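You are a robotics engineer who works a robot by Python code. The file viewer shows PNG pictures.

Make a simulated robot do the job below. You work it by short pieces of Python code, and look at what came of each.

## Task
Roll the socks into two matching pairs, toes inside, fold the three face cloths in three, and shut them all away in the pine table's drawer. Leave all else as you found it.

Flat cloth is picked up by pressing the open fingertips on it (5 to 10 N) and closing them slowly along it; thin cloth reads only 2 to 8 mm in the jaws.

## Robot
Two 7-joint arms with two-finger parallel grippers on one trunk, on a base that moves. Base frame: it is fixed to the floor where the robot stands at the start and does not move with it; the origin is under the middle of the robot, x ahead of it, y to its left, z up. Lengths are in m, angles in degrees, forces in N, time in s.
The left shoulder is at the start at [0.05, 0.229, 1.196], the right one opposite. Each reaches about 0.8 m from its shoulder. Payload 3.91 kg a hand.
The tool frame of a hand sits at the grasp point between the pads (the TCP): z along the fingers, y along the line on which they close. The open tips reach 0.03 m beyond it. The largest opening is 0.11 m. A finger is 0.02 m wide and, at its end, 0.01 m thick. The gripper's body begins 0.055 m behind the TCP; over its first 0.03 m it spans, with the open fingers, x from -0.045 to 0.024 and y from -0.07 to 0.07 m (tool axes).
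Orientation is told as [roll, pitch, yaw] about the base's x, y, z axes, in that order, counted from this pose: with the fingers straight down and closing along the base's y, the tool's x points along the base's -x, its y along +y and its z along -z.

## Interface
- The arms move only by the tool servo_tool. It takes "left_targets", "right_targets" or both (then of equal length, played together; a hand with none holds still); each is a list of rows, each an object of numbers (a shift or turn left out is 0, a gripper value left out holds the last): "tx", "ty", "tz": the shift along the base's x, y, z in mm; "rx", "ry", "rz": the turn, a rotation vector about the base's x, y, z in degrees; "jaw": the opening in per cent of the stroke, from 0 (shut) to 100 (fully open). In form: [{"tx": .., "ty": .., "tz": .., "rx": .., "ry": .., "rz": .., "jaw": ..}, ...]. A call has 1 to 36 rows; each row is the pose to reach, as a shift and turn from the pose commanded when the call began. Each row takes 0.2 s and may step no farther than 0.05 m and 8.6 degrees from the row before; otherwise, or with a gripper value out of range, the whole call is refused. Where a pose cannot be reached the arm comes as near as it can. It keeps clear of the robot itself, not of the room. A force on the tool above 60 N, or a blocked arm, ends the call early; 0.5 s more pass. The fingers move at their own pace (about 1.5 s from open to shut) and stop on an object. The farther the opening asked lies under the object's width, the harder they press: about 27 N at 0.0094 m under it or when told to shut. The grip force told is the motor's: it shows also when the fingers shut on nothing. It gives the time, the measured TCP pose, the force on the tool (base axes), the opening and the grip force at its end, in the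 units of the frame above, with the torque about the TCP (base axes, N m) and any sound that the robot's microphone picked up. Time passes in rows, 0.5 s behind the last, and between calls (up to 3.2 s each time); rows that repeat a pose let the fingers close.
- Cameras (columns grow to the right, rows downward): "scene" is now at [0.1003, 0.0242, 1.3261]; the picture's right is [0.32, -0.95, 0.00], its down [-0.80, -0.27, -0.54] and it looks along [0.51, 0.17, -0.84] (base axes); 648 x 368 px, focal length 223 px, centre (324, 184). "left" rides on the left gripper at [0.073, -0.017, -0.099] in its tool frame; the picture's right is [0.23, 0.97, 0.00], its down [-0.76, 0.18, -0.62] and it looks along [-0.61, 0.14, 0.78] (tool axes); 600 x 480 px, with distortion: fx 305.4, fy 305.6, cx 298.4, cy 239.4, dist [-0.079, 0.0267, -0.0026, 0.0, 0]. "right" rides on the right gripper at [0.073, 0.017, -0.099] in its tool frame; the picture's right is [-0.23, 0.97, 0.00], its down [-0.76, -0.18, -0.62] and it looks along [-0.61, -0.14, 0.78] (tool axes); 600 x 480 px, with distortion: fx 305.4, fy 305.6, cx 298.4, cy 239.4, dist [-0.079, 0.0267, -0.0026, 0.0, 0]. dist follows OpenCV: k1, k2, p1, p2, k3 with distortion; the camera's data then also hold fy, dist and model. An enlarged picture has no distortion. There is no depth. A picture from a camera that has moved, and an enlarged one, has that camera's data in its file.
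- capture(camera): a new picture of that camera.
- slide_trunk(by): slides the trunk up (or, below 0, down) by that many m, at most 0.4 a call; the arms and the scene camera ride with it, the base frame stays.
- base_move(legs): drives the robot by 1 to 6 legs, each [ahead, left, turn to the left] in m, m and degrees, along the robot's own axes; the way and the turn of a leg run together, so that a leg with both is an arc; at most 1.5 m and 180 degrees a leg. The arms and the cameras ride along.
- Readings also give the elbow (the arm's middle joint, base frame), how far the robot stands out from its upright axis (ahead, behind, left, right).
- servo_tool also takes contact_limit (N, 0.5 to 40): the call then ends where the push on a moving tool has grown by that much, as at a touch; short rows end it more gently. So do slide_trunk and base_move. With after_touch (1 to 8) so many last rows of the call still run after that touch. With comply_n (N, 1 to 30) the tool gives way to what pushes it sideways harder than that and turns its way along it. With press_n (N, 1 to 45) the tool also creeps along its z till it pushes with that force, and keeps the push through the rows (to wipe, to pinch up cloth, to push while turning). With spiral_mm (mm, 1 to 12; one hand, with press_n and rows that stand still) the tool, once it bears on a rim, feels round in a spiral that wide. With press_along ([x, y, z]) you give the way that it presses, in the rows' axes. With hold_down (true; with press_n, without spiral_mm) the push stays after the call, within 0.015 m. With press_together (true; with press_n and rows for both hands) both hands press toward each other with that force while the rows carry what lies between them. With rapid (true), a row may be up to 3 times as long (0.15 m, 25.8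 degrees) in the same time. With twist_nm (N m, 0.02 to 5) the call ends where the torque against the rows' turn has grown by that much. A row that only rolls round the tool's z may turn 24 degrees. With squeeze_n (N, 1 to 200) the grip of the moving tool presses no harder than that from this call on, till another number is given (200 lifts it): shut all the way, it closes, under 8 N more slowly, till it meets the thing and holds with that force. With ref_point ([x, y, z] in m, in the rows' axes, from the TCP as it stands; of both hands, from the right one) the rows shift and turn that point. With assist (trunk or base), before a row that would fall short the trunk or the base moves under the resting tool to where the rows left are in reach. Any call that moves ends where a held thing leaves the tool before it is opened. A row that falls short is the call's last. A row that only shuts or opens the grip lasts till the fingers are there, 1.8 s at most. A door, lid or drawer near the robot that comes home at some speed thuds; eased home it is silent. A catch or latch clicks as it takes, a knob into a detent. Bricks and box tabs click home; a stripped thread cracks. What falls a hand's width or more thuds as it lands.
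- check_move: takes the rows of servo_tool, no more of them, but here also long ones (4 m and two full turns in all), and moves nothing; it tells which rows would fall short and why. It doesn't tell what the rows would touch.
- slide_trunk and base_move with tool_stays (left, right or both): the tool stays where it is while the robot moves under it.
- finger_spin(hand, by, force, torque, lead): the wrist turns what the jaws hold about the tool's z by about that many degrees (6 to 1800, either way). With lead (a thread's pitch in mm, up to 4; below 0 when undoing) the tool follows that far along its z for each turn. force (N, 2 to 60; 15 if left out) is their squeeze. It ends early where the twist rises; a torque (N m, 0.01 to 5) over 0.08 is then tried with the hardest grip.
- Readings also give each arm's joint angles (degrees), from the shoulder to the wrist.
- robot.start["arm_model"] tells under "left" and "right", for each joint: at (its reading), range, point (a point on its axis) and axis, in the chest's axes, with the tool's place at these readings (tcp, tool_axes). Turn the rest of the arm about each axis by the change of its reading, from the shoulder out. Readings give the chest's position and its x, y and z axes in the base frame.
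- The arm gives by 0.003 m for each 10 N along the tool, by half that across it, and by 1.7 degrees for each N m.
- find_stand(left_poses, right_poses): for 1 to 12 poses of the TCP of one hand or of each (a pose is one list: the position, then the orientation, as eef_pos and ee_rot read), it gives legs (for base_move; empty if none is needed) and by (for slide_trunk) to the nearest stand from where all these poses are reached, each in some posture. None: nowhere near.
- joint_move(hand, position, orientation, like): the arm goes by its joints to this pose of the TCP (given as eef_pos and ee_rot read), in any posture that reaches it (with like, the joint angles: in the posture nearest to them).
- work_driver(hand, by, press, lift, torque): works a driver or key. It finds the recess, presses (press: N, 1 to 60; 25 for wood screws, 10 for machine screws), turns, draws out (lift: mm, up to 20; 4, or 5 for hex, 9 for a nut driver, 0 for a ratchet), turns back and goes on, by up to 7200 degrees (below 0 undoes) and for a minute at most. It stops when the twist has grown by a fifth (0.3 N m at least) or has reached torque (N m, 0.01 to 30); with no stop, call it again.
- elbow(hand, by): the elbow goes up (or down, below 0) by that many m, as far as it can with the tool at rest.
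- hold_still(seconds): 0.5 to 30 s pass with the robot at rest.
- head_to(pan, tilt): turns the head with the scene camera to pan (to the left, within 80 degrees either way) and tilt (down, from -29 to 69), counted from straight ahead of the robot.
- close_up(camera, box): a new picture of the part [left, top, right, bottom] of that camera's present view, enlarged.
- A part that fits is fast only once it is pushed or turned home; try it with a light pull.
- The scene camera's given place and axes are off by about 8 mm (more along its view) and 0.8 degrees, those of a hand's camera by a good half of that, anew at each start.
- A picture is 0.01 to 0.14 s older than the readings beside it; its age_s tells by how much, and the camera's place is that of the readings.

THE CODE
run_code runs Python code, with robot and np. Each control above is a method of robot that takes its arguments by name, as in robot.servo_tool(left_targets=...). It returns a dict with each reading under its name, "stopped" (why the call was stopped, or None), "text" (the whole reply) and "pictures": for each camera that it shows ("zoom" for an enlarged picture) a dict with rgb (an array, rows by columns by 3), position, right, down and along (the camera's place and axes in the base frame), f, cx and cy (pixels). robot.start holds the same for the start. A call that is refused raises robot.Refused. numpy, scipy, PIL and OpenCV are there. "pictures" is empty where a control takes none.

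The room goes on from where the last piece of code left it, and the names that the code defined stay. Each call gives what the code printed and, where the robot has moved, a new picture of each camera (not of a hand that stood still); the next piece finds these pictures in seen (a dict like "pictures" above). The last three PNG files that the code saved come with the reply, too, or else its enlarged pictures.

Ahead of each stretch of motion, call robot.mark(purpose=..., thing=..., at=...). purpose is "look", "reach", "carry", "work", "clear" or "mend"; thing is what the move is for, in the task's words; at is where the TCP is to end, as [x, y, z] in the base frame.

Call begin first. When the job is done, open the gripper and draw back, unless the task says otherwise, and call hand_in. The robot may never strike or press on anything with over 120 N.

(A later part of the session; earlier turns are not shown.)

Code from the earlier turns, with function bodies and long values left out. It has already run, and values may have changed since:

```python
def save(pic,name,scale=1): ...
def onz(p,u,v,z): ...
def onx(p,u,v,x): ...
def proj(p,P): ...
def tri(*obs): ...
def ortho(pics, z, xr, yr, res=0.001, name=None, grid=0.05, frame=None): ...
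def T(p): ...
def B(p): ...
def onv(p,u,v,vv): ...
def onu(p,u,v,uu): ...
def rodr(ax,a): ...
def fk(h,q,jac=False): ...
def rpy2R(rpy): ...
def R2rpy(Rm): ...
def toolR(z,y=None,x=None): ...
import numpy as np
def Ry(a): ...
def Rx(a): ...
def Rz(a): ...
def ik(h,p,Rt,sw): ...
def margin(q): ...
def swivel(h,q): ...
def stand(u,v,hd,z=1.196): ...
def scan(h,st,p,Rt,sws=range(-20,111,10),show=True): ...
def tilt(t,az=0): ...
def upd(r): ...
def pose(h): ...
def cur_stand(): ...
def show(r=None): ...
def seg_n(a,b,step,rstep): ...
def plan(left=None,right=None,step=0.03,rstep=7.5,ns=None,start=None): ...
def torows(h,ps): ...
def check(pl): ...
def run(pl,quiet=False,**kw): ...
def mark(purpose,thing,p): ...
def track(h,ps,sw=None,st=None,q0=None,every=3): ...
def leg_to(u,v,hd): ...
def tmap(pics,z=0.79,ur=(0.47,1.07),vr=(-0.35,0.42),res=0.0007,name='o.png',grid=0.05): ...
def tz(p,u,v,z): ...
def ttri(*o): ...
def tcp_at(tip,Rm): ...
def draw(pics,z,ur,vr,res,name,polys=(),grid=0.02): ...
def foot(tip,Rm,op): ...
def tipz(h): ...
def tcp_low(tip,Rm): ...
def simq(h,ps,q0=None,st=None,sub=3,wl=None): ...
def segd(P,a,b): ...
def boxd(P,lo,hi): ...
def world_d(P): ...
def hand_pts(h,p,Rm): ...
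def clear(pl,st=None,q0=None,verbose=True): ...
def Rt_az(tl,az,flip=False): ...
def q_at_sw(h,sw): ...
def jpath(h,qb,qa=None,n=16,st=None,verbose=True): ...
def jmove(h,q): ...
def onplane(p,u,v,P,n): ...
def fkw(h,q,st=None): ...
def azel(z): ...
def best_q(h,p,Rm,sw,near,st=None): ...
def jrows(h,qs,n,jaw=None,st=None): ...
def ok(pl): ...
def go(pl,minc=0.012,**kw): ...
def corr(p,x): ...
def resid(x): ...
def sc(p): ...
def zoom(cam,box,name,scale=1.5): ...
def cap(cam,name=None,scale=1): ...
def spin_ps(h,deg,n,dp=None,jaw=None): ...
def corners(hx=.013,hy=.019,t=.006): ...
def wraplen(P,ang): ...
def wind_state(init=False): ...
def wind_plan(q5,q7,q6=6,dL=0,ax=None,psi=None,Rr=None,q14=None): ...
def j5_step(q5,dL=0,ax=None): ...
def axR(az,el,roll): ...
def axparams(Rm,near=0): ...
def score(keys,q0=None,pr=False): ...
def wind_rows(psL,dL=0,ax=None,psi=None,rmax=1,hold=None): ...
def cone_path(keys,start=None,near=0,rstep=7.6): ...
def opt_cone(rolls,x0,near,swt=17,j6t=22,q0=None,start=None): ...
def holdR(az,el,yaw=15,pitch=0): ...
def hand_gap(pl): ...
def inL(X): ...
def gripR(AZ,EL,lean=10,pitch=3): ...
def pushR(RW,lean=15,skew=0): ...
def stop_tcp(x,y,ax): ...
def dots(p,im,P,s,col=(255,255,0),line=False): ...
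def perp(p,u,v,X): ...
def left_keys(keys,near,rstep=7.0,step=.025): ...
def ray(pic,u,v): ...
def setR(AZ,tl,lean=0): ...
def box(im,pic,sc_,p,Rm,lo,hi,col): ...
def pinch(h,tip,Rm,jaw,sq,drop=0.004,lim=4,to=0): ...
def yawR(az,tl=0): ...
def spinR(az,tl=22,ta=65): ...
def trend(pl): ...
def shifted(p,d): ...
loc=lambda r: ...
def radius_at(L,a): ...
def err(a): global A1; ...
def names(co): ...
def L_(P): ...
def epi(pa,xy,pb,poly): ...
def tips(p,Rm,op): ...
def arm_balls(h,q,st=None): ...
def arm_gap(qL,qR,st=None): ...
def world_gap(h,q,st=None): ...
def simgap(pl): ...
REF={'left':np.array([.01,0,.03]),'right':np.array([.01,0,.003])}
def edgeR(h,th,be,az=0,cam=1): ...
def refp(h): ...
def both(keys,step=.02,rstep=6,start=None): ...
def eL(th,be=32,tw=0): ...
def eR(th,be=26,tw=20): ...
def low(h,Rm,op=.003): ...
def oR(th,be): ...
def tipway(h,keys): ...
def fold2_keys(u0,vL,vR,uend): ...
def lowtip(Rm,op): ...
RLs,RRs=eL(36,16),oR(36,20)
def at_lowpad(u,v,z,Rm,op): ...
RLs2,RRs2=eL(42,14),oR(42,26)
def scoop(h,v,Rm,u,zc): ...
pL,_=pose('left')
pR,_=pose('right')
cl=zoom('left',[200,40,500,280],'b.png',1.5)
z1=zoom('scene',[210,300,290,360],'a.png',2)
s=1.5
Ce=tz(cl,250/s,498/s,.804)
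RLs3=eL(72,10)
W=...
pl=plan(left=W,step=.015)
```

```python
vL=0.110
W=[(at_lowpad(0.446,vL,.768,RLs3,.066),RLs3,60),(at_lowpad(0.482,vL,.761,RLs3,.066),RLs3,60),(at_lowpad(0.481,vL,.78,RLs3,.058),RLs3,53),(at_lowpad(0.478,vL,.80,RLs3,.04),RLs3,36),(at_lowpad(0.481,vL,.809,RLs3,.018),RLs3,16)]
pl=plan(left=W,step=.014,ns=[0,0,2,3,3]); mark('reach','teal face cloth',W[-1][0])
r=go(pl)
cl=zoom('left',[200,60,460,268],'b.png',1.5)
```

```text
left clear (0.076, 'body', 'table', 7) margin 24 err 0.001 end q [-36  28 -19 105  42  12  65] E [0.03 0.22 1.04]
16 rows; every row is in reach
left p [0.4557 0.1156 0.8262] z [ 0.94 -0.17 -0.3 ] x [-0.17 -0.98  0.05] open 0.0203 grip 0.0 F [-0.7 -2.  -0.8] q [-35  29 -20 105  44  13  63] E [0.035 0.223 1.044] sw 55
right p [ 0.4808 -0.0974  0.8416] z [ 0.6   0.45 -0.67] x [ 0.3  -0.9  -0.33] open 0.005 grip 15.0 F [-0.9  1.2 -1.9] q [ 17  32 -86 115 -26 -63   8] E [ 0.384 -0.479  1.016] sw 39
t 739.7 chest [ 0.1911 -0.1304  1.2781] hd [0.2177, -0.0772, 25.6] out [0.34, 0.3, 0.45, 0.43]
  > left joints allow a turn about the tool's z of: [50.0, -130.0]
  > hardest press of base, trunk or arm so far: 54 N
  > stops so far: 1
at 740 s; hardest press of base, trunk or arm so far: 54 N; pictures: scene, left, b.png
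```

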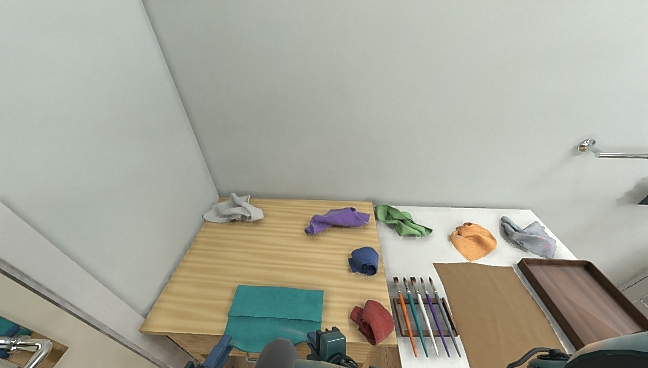

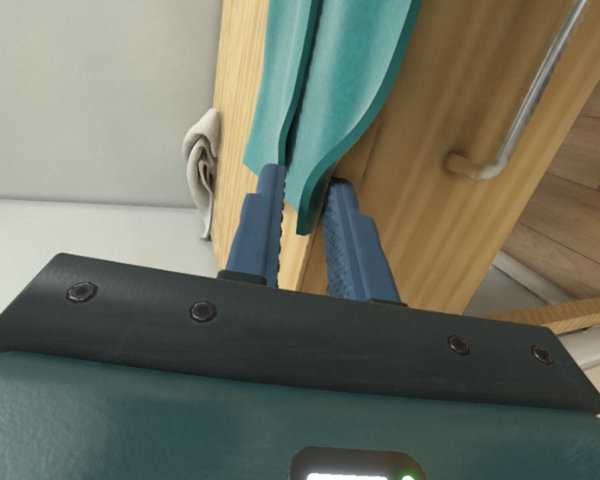

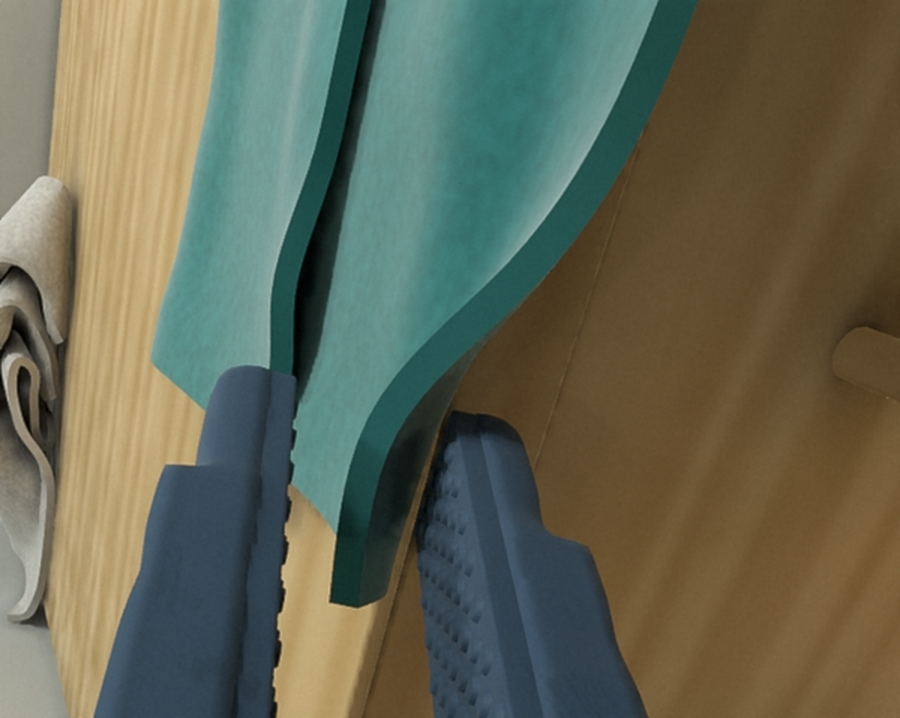

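```python
pc=tcp_at((0.490,0.110,0.816),RLs3)
r=run(plan(left=[(pc,RLs3,14),(pc,RLs3,0),(pc,RLs3,0)],ns=[2,2,3]),squeeze_n=14)
cl=zoom('left',[200,60,460,268],'b.png',1.5); cr=cap('right'); z1=zoom('scene',[210,270,350,368],'a.png',2)
for h in ('left','right'): p,Rm=pose(h); print(h,p+.03*Rm[:,2])
```

```text
left p [0.462  0.1152 0.8257] z [ 0.93 -0.18 -0.31] x [-0.17 -0.98  0.05] open 0.0032 grip 13.9 F [-0.6 -2.  -0.9] q [-34  29 -20 104  45  11  63] E [0.038 0.22  1.04 ] sw 51
right p [ 0.4808 -0.0974  0.8416] z [ 0.6   0.45 -0.67] x [ 0.3  -0.9  -0.33] open 0.005 grip 14.9 F [-0.9  1.4 -1.9] q [ 17  32 -86 115 -26 -63   8] E [ 0.384 -0.479  1.016] sw 39
t 742.3 chest [ 0.1911 -0.1304  1.2781] hd [0.2177, -0.0772, 25.6] out [0.34, 0.3, 0.44, 0.43]
  > left_mean force: [-0.02, -2.1, -0.86]
  > right_mean force: [-1.31, 0.96, -1.85]
  > left joints allow a turn about the tool's z of: [330.0, -130.0]
  > hardest press of base, trunk or arm so far: 54 N
  > stops so far: 1
left [0.4901 0.1099 0.8164]
right [ 0.4986 -0.0841  0.8216]
at 742 s; hardest press of base, trunk or arm so far: 54 N; pictures: scene, left, b.png, a.png
```

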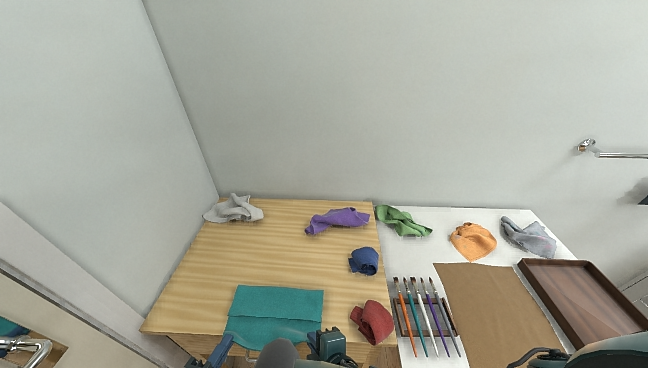

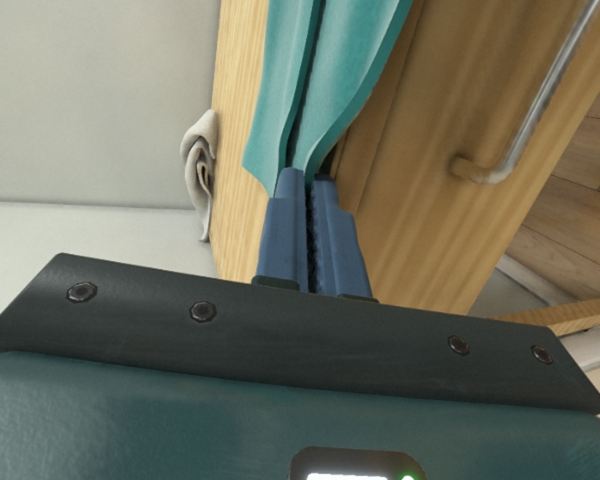

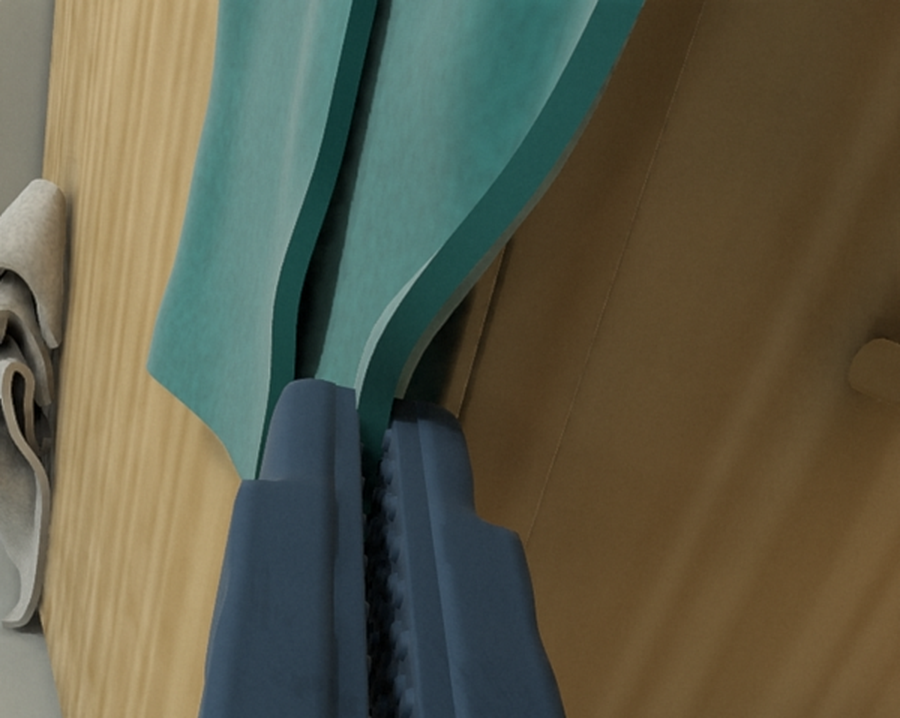

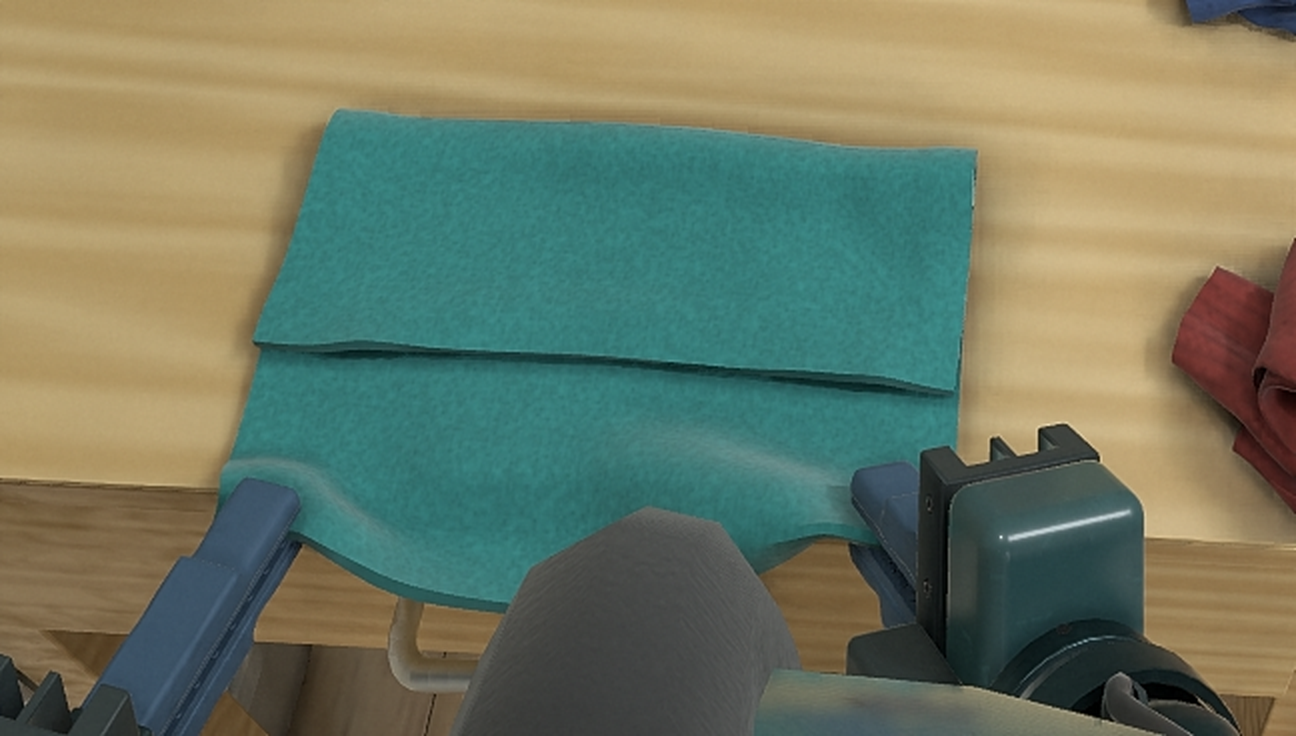

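```python
P=[(0.503,.842,42,.003),(0.535,.857,18,.004),(0.568,.848,2,.004),(0.589,.829,-8,.004)]
WLs=tipway('left',[((u,0.110+sp,z),eL(th,14),0) for u,z,th,sp in P]); WRs=tipway('right',[((u+.003,-0.084-sp,z+.003),oR(min(th,30),22),0) for u,z,th,sp in P])
pl=plan(left=WLs,right=WRs,step=.012,rstep=6); hand_gap(pl); simgap(pl)
print(np.array([hand_pts('right',p,Rm)[1][0] for p,Rm,j in pl['right']])[::3])
mark('work','teal face cloth',WRs[-1][0])
r=go(pl,minc=.025)
z1=zoom('scene',[210,250,350,350],'a.png',2)
```

```text
hand gap 0.111 0
  left clear (0.087, 'body', 'table', 0) margin 6 err 0.001 end q [  21    7  -11   83   26 -109   95] E [0.32 0.16 1.  ]
  right clear (0.083, 'cam', 'table', 0) margin 23 err 0.000 end q [ 39  27 -66  92  63 -70 -26] E [ 0.49 -0.44  1.06]
  arm gap 0.101 at 5
[[ 0.4297 -0.2146  0.8857]
 [ 0.4386 -0.212   0.913 ]
 [ 0.4664 -0.2115  0.9356]
 [ 0.5059 -0.212   0.9492]
 [ 0.5506 -0.212   0.9491]
 [ 0.5889 -0.212   0.9321]]
  left clear (0.087, 'body', 'table', 0) margin 6 err 0.001 end q [  21    7  -11   83   26 -109   95] E [0.32 0.16 1.  ]
  right clear (0.083, 'cam', 'table', 0) margin 23 err 0.000 end q [ 39  27 -66  92  63 -70 -26] E [ 0.49 -0.44  1.06]
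16 rows; every row is in reach
left p [0.5929 0.1207 0.8574] z [-0.14 -0.25 -0.96] x [ 0.04 -0.97  0.25] open 0.003 grip 14.2 F [-0.5 -0.2 -0.1] q [  21    8  -11   82   26 -109   95] E [0.321 0.163 0.998] sw 13
right p [ 0.5962 -0.0999  0.8606] z [-0.13  0.37 -0.92] x [-0.05 -0.93 -0.36] open 0.0048 grip 14.5 F [-0.7  1.1 -1.4] q [ 40  27 -66  91  63 -71 -26] E [ 0.486 -0.437  1.064] sw 59
t 746.0 chest [ 0.1909 -0.1305  1.2789] hd [0.2177, -0.0772, 25.6] out [0.52, 0.3, 0.32, 0.42]
  > left joints allow a turn about the tool's z of: [290.0, -90.0]
  > right joints allow a turn about the tool's z of: [220.0, -150.0]
  > hardest press of base, trunk or arm so far: 54 N
  > stops so far: 1
at 746 s; hardest press of base, trunk or arm so far: 54 N; pictures: scene, right, left, a.png
```

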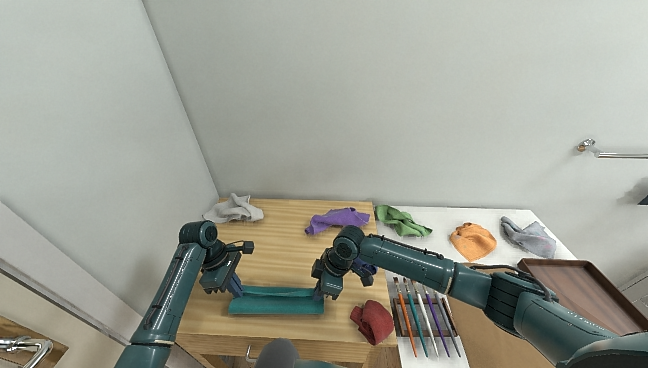

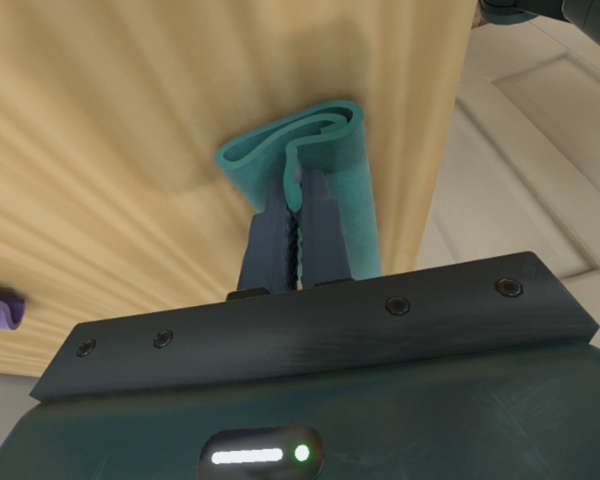

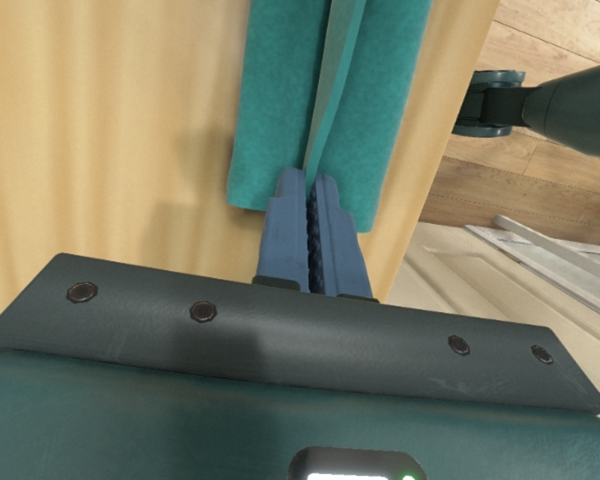

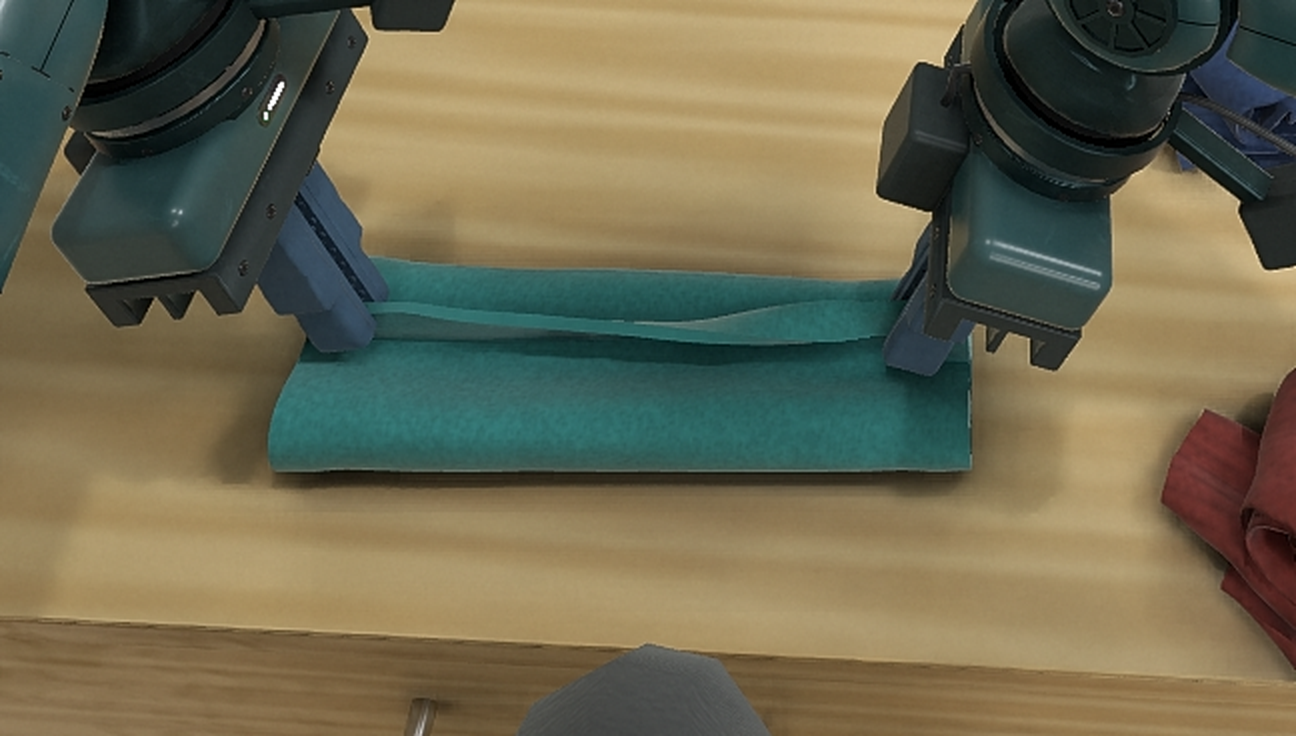

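```python
cr=zoom('right',[200,80,400,240],'b.png',1.5)
print([tz(z1,x/2,y/2,.815) for x,y in ((272,468),(970,468),(380,260),(890,281))])
```

```text
[array([0.5364, 0.1357, 0.815 ]), array([ 0.547 , -0.1136,  0.815 ]), array([0.6131, 0.1217, 0.815 ]), array([ 0.6133, -0.0796,  0.815 ])]
at 746 s; hardest press of base, trunk or arm so far: 54 N; pictures: b.png
```

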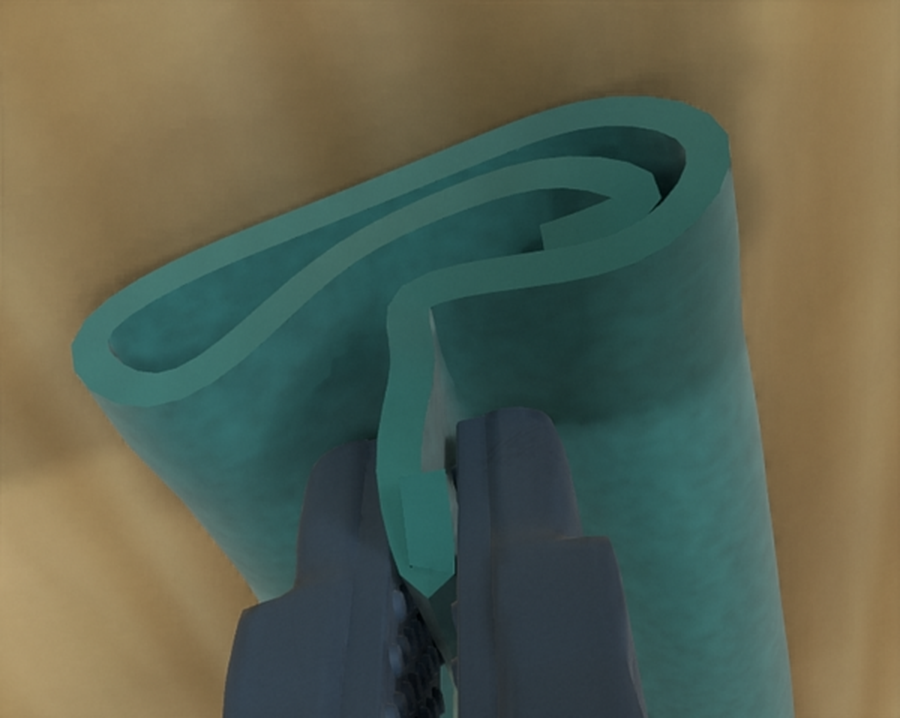

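```python
WLs=tipway('left',[((0.572,0.114,0.843),eL(-4,14),0),((0.580,0.114,0.829),eL(-8,14),0)]); WRs=tipway('right',[((0.552,-0.088,0.848),oR(-4,22),0),((0.566,-0.088,0.832),oR(-8,22),0)])
mark('mend','teal face cloth',WRs[-1][0])
r=go(plan(left=WLs,right=WRs,step=.01),minc=.025)
cr=zoom('right',[200,80,420,256],'b.png',1.5); z1=zoom('scene',[210,250,350,350],'a.png',2)
```

```text
left clear (0.089, 'body', 'table', 7) margin 5 err 0.000 end q [  19    8  -11   85   26 -110   95] E [0.31 0.16 1.  ]
  right clear (0.09, 'body', 'table', 7) margin 40 err 0.000 end q [ 37  28 -67  97  60 -70 -22] E [ 0.48 -0.45  1.06]
8 rows; every row is in reach
left p [0.5841 0.1211 0.8584] z [-0.13 -0.23 -0.96] x [ 0.03 -0.97  0.23] open 0.003 grip 13.7 F [-0.4 -0.1 -0.4] q [  19    8  -11   85   26 -110   95] E [0.312 0.163 0.995] sw 13
right p [ 0.5691 -0.0989  0.8587] z [-0.13  0.38 -0.92] x [-0.05 -0.93 -0.37] open 0.0048 grip 14.4 F [-0.8  0.6 -1.5] q [ 37  28 -67  97  60 -70 -22] E [ 0.475 -0.446  1.058] sw 58
t 748.3 chest [ 0.1908 -0.1307  1.2789] hd [0.2177, -0.0772, 25.6] out [0.51, 0.3, 0.32, 0.43]
  > left joints allow a turn about the tool's z of: [290.0, -90.0]
  > right joints allow a turn about the tool's z of: [220.0, -160.0]
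  > hardest press of base, trunk or arm so far: 54 N
  > stops so far: 1
at 748 s; hardest press of base, trunk or arm so far: 54 N; pictures: scene, right, left, b.png, a.png
```

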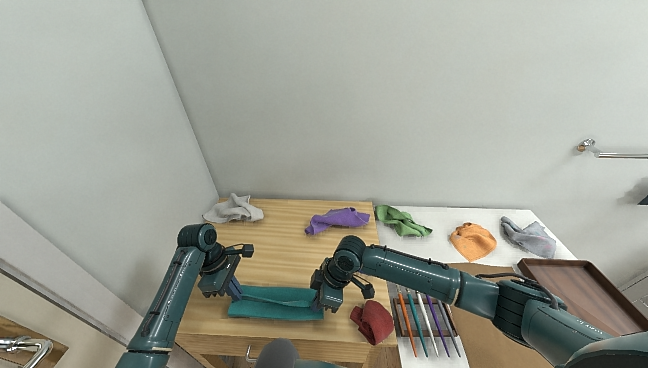

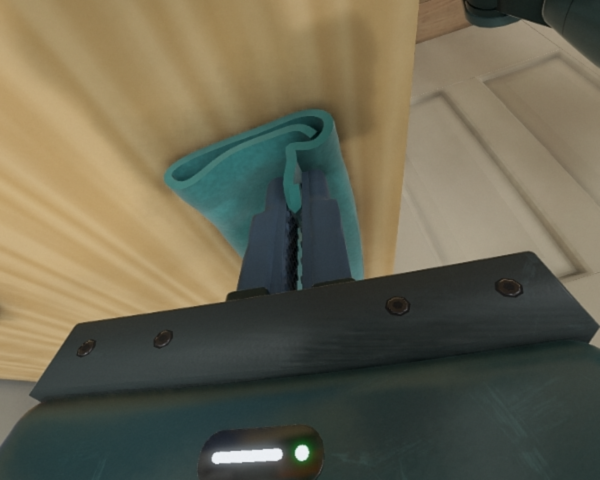

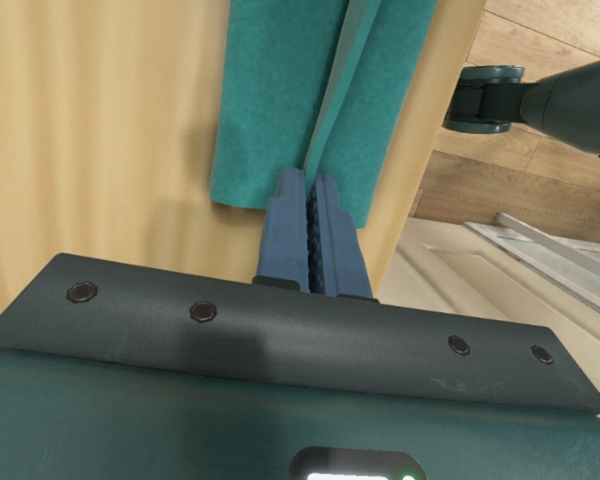

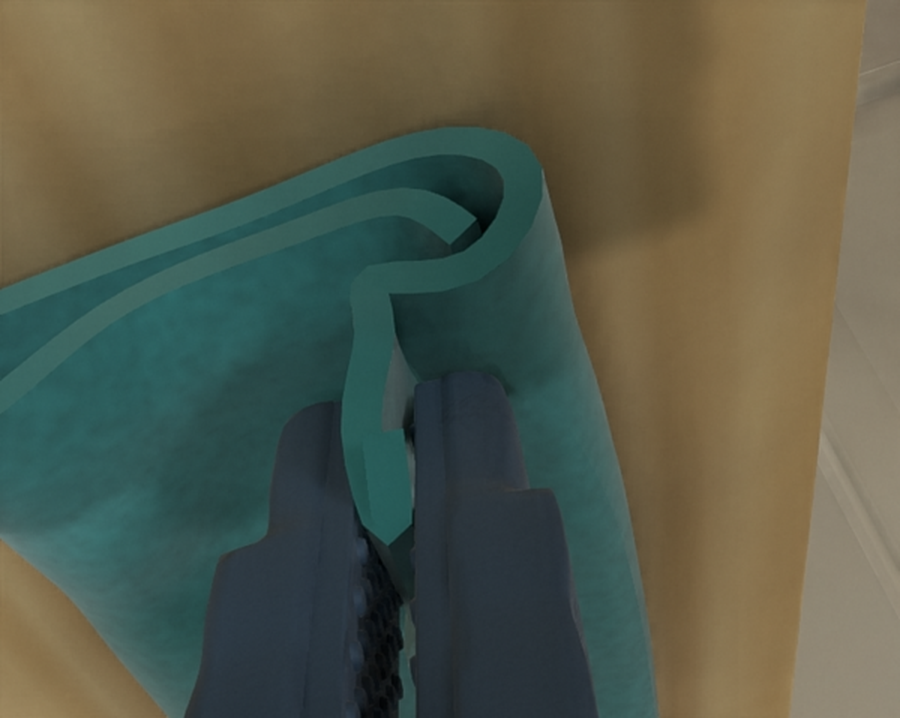

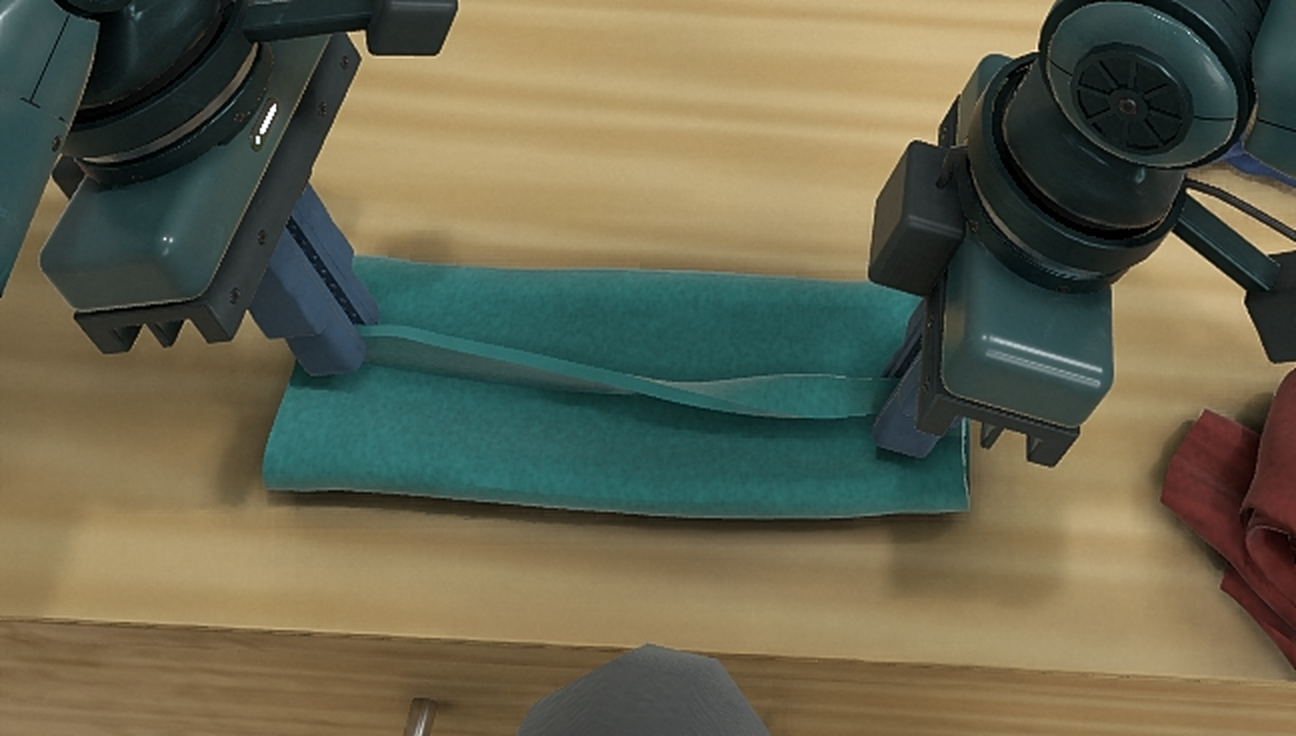

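```python
RLe,RRe=eL(-6,14),oR(-8,22)
WLs=tipway('left',[((0.594,0.114,0.831),RLe,28),((0.628,0.114,0.831),RLe,34),((0.642,0.114,0.838),RLe,34),((0.63,0.125,0.89),eL(8,14),40)])
WRs=tipway('right',[((0.580,-0.088,0.834),RRe,28),((0.618,-0.088,0.833),RRe,34),((0.638,-0.088,0.84),RRe,34),((0.63,-0.10,0.895),oR(6,22),40)])
mark('clear','teal face cloth',WRs[-1][0])
r=go(plan(left=WLs,right=WRs,step=.012,ns=[4,0,0,0]),minc=.025)
z1=zoom('scene',[210,250,350,350],'a.png',2)
```

```text
left clear (0.089, 'upper', 'lever', 14) margin 6 err 0.000 end q [  21    9   -8   94   27 -105   93] E [0.32 0.17 1.  ]
  right clear (0.09, 'body', 'table', 0) margin 41 err 0.000 end q [ 43  32 -65 103  54 -72 -20] E [ 0.5  -0.46  1.09]
15 rows; every row is in reach
left p [0.6259 0.1334 0.9187] z [ 0.13 -0.25 -0.96] x [-0.04 -0.97  0.24] open 0.0441 grip 0.1 F [-0.2 -0.1 -0.2] q [  21   10   -8   94   28 -105   94] E [0.317 0.175 1.   ] sw 13
right p [ 0.627  -0.1115  0.9234] z [ 0.1   0.38 -0.92] x [ 0.04 -0.93 -0.38] open 0.0439 grip 0.0 F [-0.7  1.2 -1.7] q [ 44  32 -66 104  54 -71 -20] E [ 0.497 -0.463  1.089] sw 62
t 751.9 chest [ 0.1909 -0.1305  1.2788] hd [0.2177, -0.0772, 25.6] out [0.53, 0.3, 0.34, 0.45]
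  > left joints allow a turn about the tool's z of: [290.0, -90.0]
  > right joints allow a turn about the tool's z of: [230.0, -190.0]
  > hardest press of base, trunk or arm so far: 54 N
  > stops so far: 1
at 752 s; hardest press of base, trunk or arm so far: 54 N; pictures: scene, right, left, a.png
```

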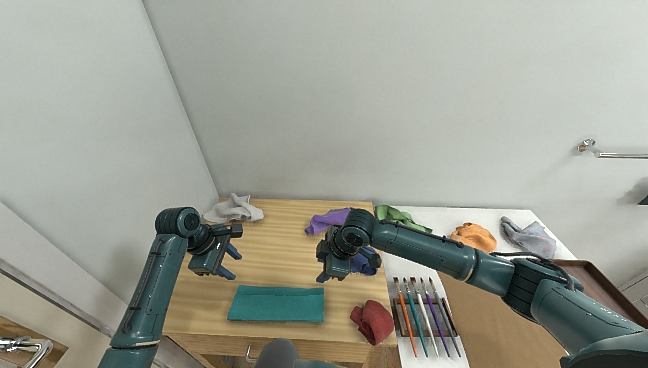

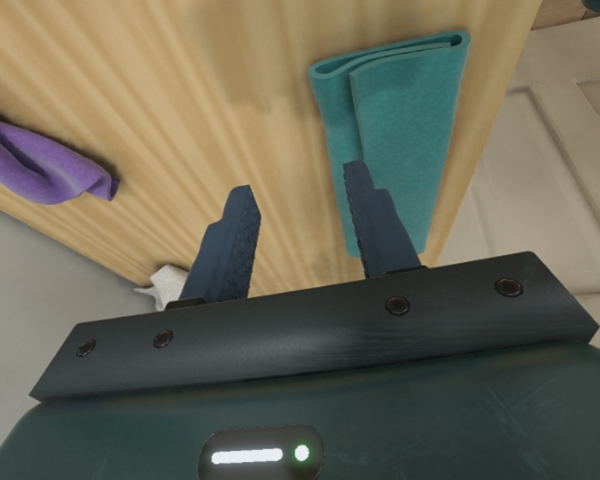

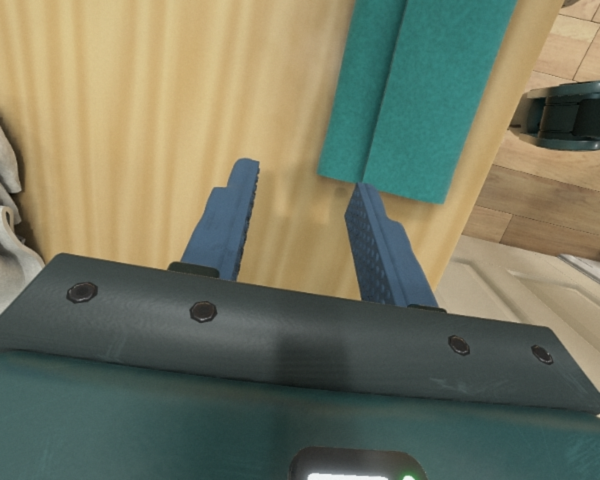

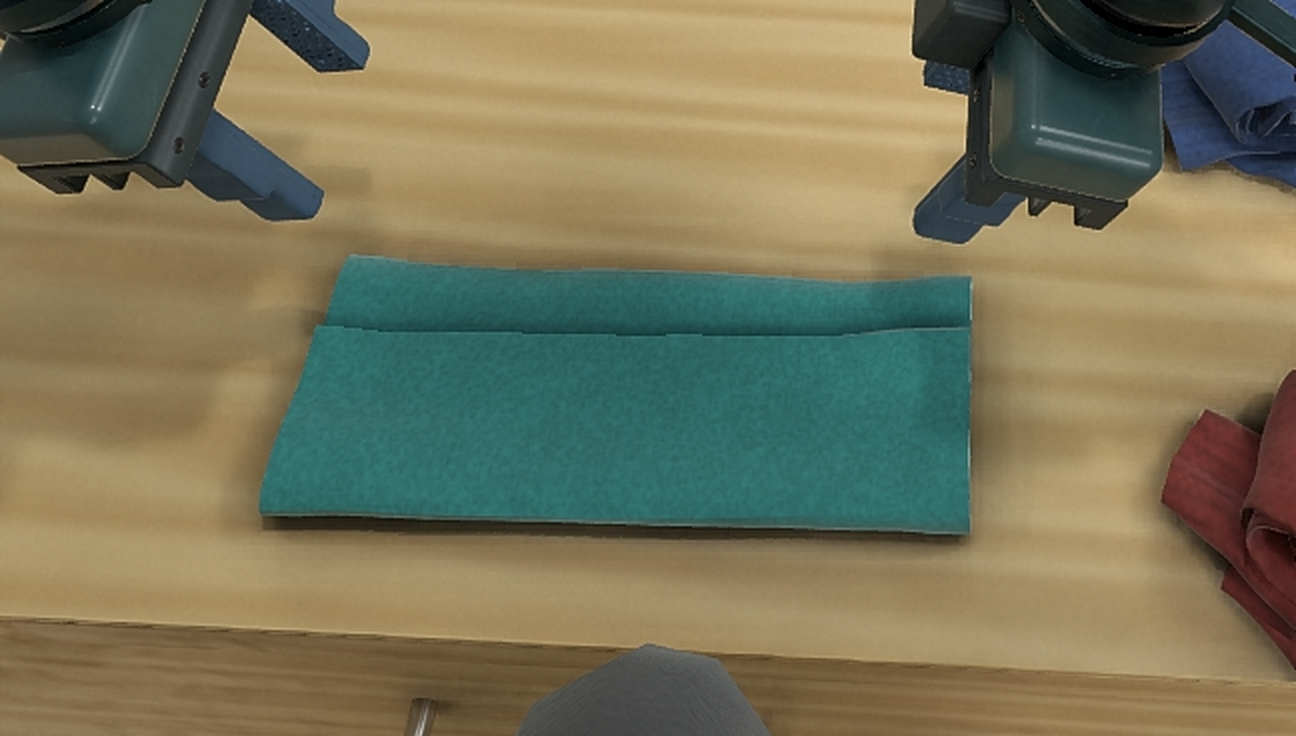

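```python
RLs,RRs=eL(16,14),oR(16,20); op=.044
pLs=np.array([0.560,0.095,0.8105])-lowtip(RLs,op); pRs=np.array([0.563,-0.07,0.8145])-lowtip(RRs,op)
pl=plan(left=[(pLs+[0.005,0,.025],RLs,40),(pLs+[0,0,.002],RLs,40)],right=[(pRs+[0.005,0,.025],RRs,40),(pRs+[0,0,.002],RRs,40)],step=.018)
g=simgap(pl); mark('work','teal face cloth',pRs)
if g>.02:
    r=go(pl,quiet=True)
    r=run(plan(left=[(pLs,RLs,40),(pLs,RLs,40)],right=[(pRs,RRs,40),(pRs,RRs,40)],ns=[1,3]),press_n=2.5,press_along=[0,0,-1],quiet=True); print(tipz('left'),tipz('right'))
    pL,_=pose('left'); pR,_=pose('right')
    r=run(plan(left=[(pL+[.016,0,0],RLs,40)],right=[(pR+[.014,0,0],RRs,40)],ns=[4]),press_n=2.5,press_along=[0,0,-1])
    z1=zoom('scene',[210,250,350,350],'a.png',2); cr=zoom('right',[150,20,450,260],'b.png',1.5)
```

```text
left clear (0.072, 'body', 'table', 5) margin 13 err 0.000 end q [  4   8 -11 102  23 -88  93] E [0.24 0.15 0.97]
  right clear (0.077, 'body', 'table', 5) margin 39 err 0.000 end q [ 36  25 -75 102  29 -66 -10] E [ 0.47 -0.43  1.05]
  arm gap 0.042 at 5
  left clear (0.072, 'body', 'table', 5) margin 13 err 0.000 end q [  4   8 -11 102  23 -88  93] E [0.24 0.15 0.97]
  right clear (0.077, 'body', 'table', 5) margin 39 err 0.000 end q [ 36  25 -75 102  29 -66 -10] E [ 0.47 -0.43  1.05]
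6 rows; every row is in reach
0.8074362799032963 0.8115761757172572
left p [0.5982 0.093  0.8458] z [ 0.26 -0.24 -0.93] x [-0.07 -0.97  0.23] open 0.0442 grip 0.5 F [-1.3 -0.9  1.9] q [  7   7 -12  97  22 -87  92] E [0.252 0.15  0.976] sw 11
right p [ 0.5981 -0.07    0.8508] z [ 0.26  0.34 -0.9 ] x [ 0.09 -0.94 -0.33] open 0.0439 grip 0.3 F [-2.1  1.3  2.7] q [ 37  24 -74  99  30 -65 -12] E [ 0.475 -0.425  1.05 ] sw 57
t 756.1 chest [ 0.1903 -0.1308  1.2789] hd [0.2177, -0.0772, 25.6] out [0.49, 0.3, 0.32, 0.4]
  > left joints allow a turn about the tool's z of: [310.0, -40.0]
  > right joints allow a turn about the tool's z of: [140.0, -230.0]
  > hardest press of base, trunk or arm so far: 54 N
  > stops so far: 1
at 756 s; hardest press of base, trunk or arm so far: 54 N; pictures: scene, right, left, a.png, b.png
```

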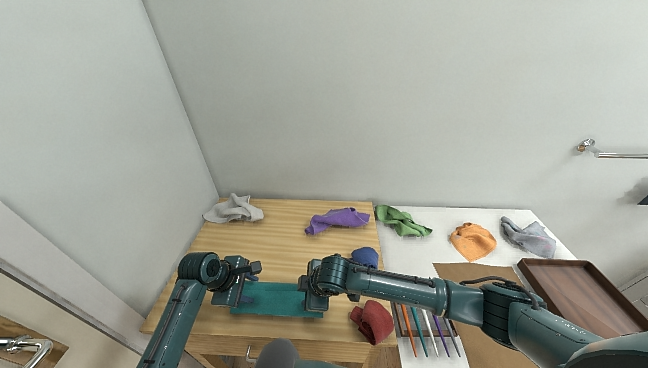

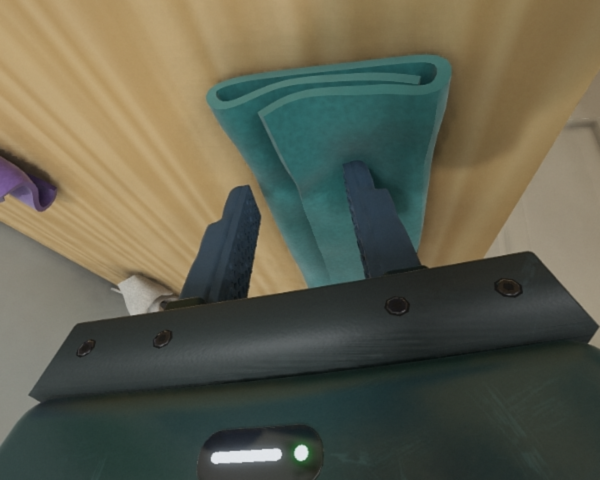

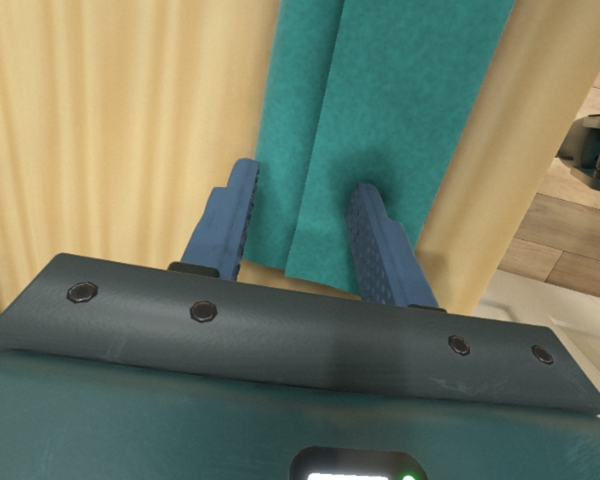

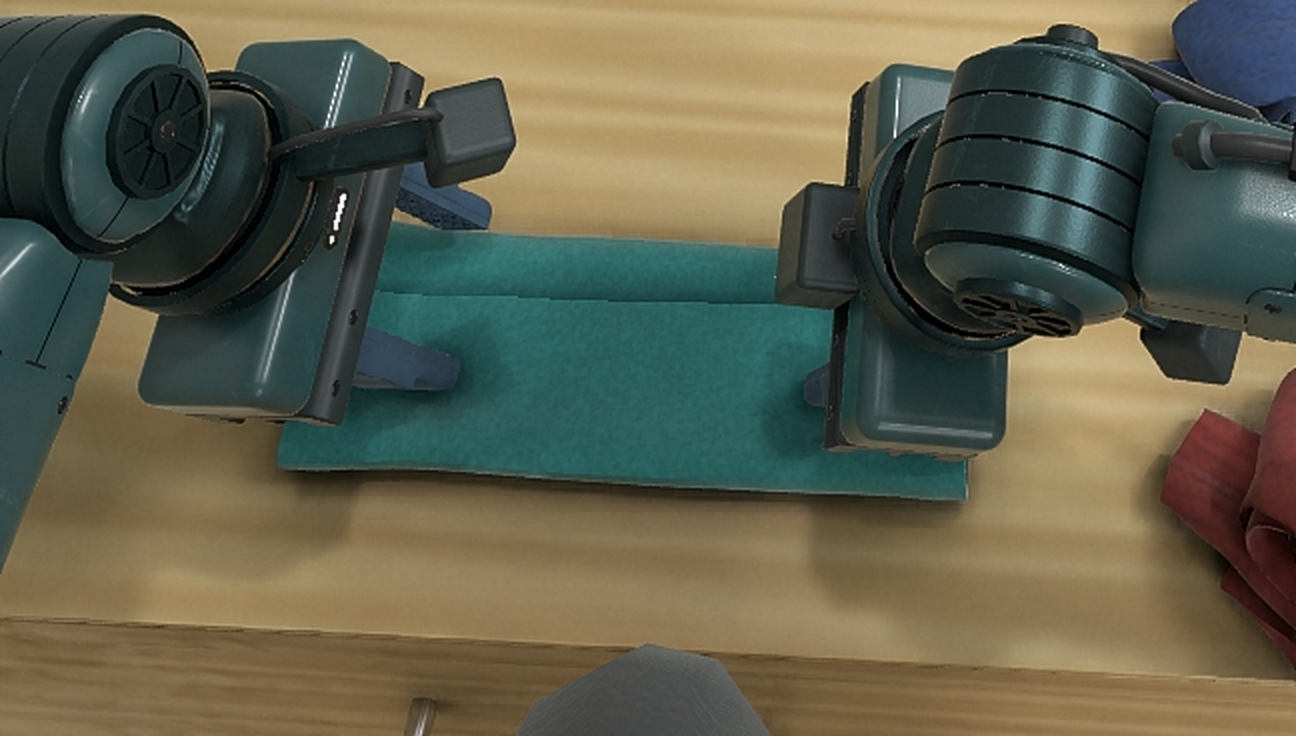

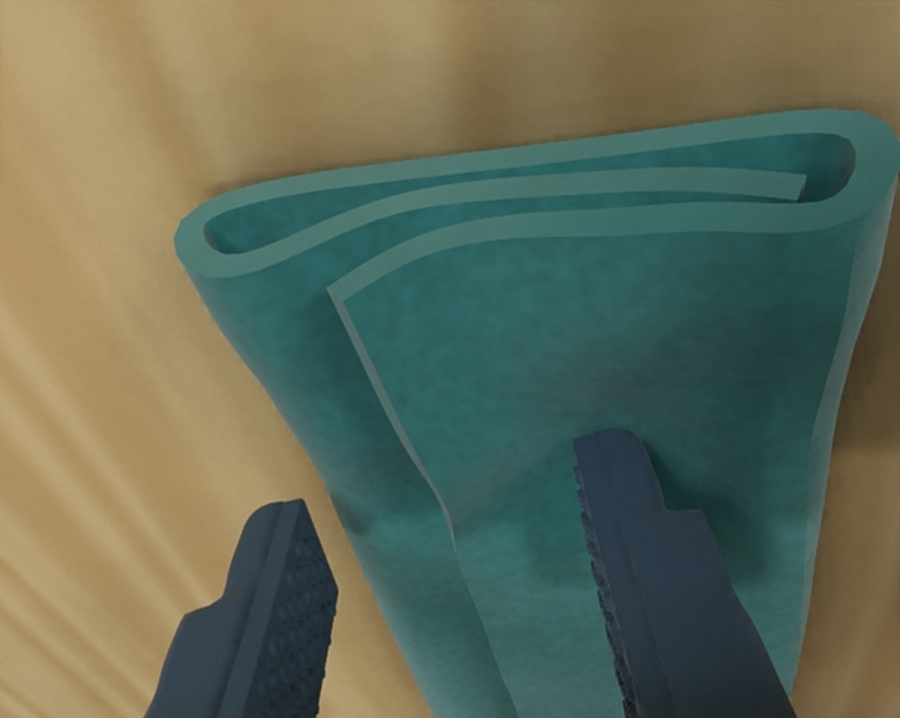

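```python
import inspect
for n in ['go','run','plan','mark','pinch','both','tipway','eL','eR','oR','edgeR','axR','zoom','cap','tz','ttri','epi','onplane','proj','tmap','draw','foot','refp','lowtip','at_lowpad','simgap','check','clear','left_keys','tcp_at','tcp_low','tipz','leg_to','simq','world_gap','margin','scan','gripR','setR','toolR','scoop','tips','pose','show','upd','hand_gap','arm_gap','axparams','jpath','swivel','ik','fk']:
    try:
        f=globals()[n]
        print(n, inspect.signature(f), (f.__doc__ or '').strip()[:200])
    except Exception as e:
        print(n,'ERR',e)
print(REF)
show()
```

```text
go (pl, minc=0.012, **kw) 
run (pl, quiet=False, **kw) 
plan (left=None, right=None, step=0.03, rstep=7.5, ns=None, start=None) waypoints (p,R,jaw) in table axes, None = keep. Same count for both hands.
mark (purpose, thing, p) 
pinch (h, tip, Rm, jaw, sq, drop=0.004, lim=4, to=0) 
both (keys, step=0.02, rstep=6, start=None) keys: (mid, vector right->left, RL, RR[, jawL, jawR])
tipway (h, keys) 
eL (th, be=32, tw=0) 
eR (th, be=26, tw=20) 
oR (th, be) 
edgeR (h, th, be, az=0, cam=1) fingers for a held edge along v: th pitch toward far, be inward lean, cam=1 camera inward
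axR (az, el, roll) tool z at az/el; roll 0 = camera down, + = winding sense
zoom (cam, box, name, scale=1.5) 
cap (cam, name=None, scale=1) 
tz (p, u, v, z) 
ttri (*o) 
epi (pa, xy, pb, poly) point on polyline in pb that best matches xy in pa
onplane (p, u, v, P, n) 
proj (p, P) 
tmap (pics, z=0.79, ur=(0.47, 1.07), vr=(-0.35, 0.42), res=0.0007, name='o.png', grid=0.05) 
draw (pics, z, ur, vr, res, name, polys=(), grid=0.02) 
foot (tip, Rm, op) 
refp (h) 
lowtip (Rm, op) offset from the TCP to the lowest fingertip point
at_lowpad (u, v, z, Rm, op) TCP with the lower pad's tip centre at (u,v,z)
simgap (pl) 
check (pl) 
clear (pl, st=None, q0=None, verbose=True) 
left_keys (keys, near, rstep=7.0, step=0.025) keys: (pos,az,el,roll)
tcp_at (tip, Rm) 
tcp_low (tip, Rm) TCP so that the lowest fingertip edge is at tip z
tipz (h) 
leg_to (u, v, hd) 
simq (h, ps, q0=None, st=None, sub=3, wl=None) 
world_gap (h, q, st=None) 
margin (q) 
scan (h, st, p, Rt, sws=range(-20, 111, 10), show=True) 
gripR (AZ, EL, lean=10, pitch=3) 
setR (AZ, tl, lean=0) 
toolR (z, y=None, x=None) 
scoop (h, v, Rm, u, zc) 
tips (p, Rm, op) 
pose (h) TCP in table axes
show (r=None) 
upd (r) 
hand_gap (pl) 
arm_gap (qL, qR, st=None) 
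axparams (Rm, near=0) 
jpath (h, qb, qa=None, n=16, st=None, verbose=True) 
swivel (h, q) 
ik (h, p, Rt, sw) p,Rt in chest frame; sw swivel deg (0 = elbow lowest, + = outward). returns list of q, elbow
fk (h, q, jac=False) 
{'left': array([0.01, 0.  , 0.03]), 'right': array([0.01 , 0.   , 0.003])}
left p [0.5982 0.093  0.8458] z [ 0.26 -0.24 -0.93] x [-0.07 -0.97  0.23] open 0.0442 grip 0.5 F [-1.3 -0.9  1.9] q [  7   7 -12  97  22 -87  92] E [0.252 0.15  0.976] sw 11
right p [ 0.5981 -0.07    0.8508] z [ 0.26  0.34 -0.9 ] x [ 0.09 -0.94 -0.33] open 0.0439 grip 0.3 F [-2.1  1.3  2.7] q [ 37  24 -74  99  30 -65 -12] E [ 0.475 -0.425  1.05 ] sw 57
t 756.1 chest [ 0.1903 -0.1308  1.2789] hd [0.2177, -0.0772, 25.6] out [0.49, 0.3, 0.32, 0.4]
at 756 s; hardest press of base, trunk or arm so far: 54 N; pictures: none, as the robot has not moved
```

```python
ps=cap('scene','s.png',2)
pl_=cap('left','l.png',1.5); pr_=cap('right','r.png',1.5)
```

```text
at 756 s; hardest press of base, trunk or arm so far: 54 N; pictures: s.png, l.png, r.png
```

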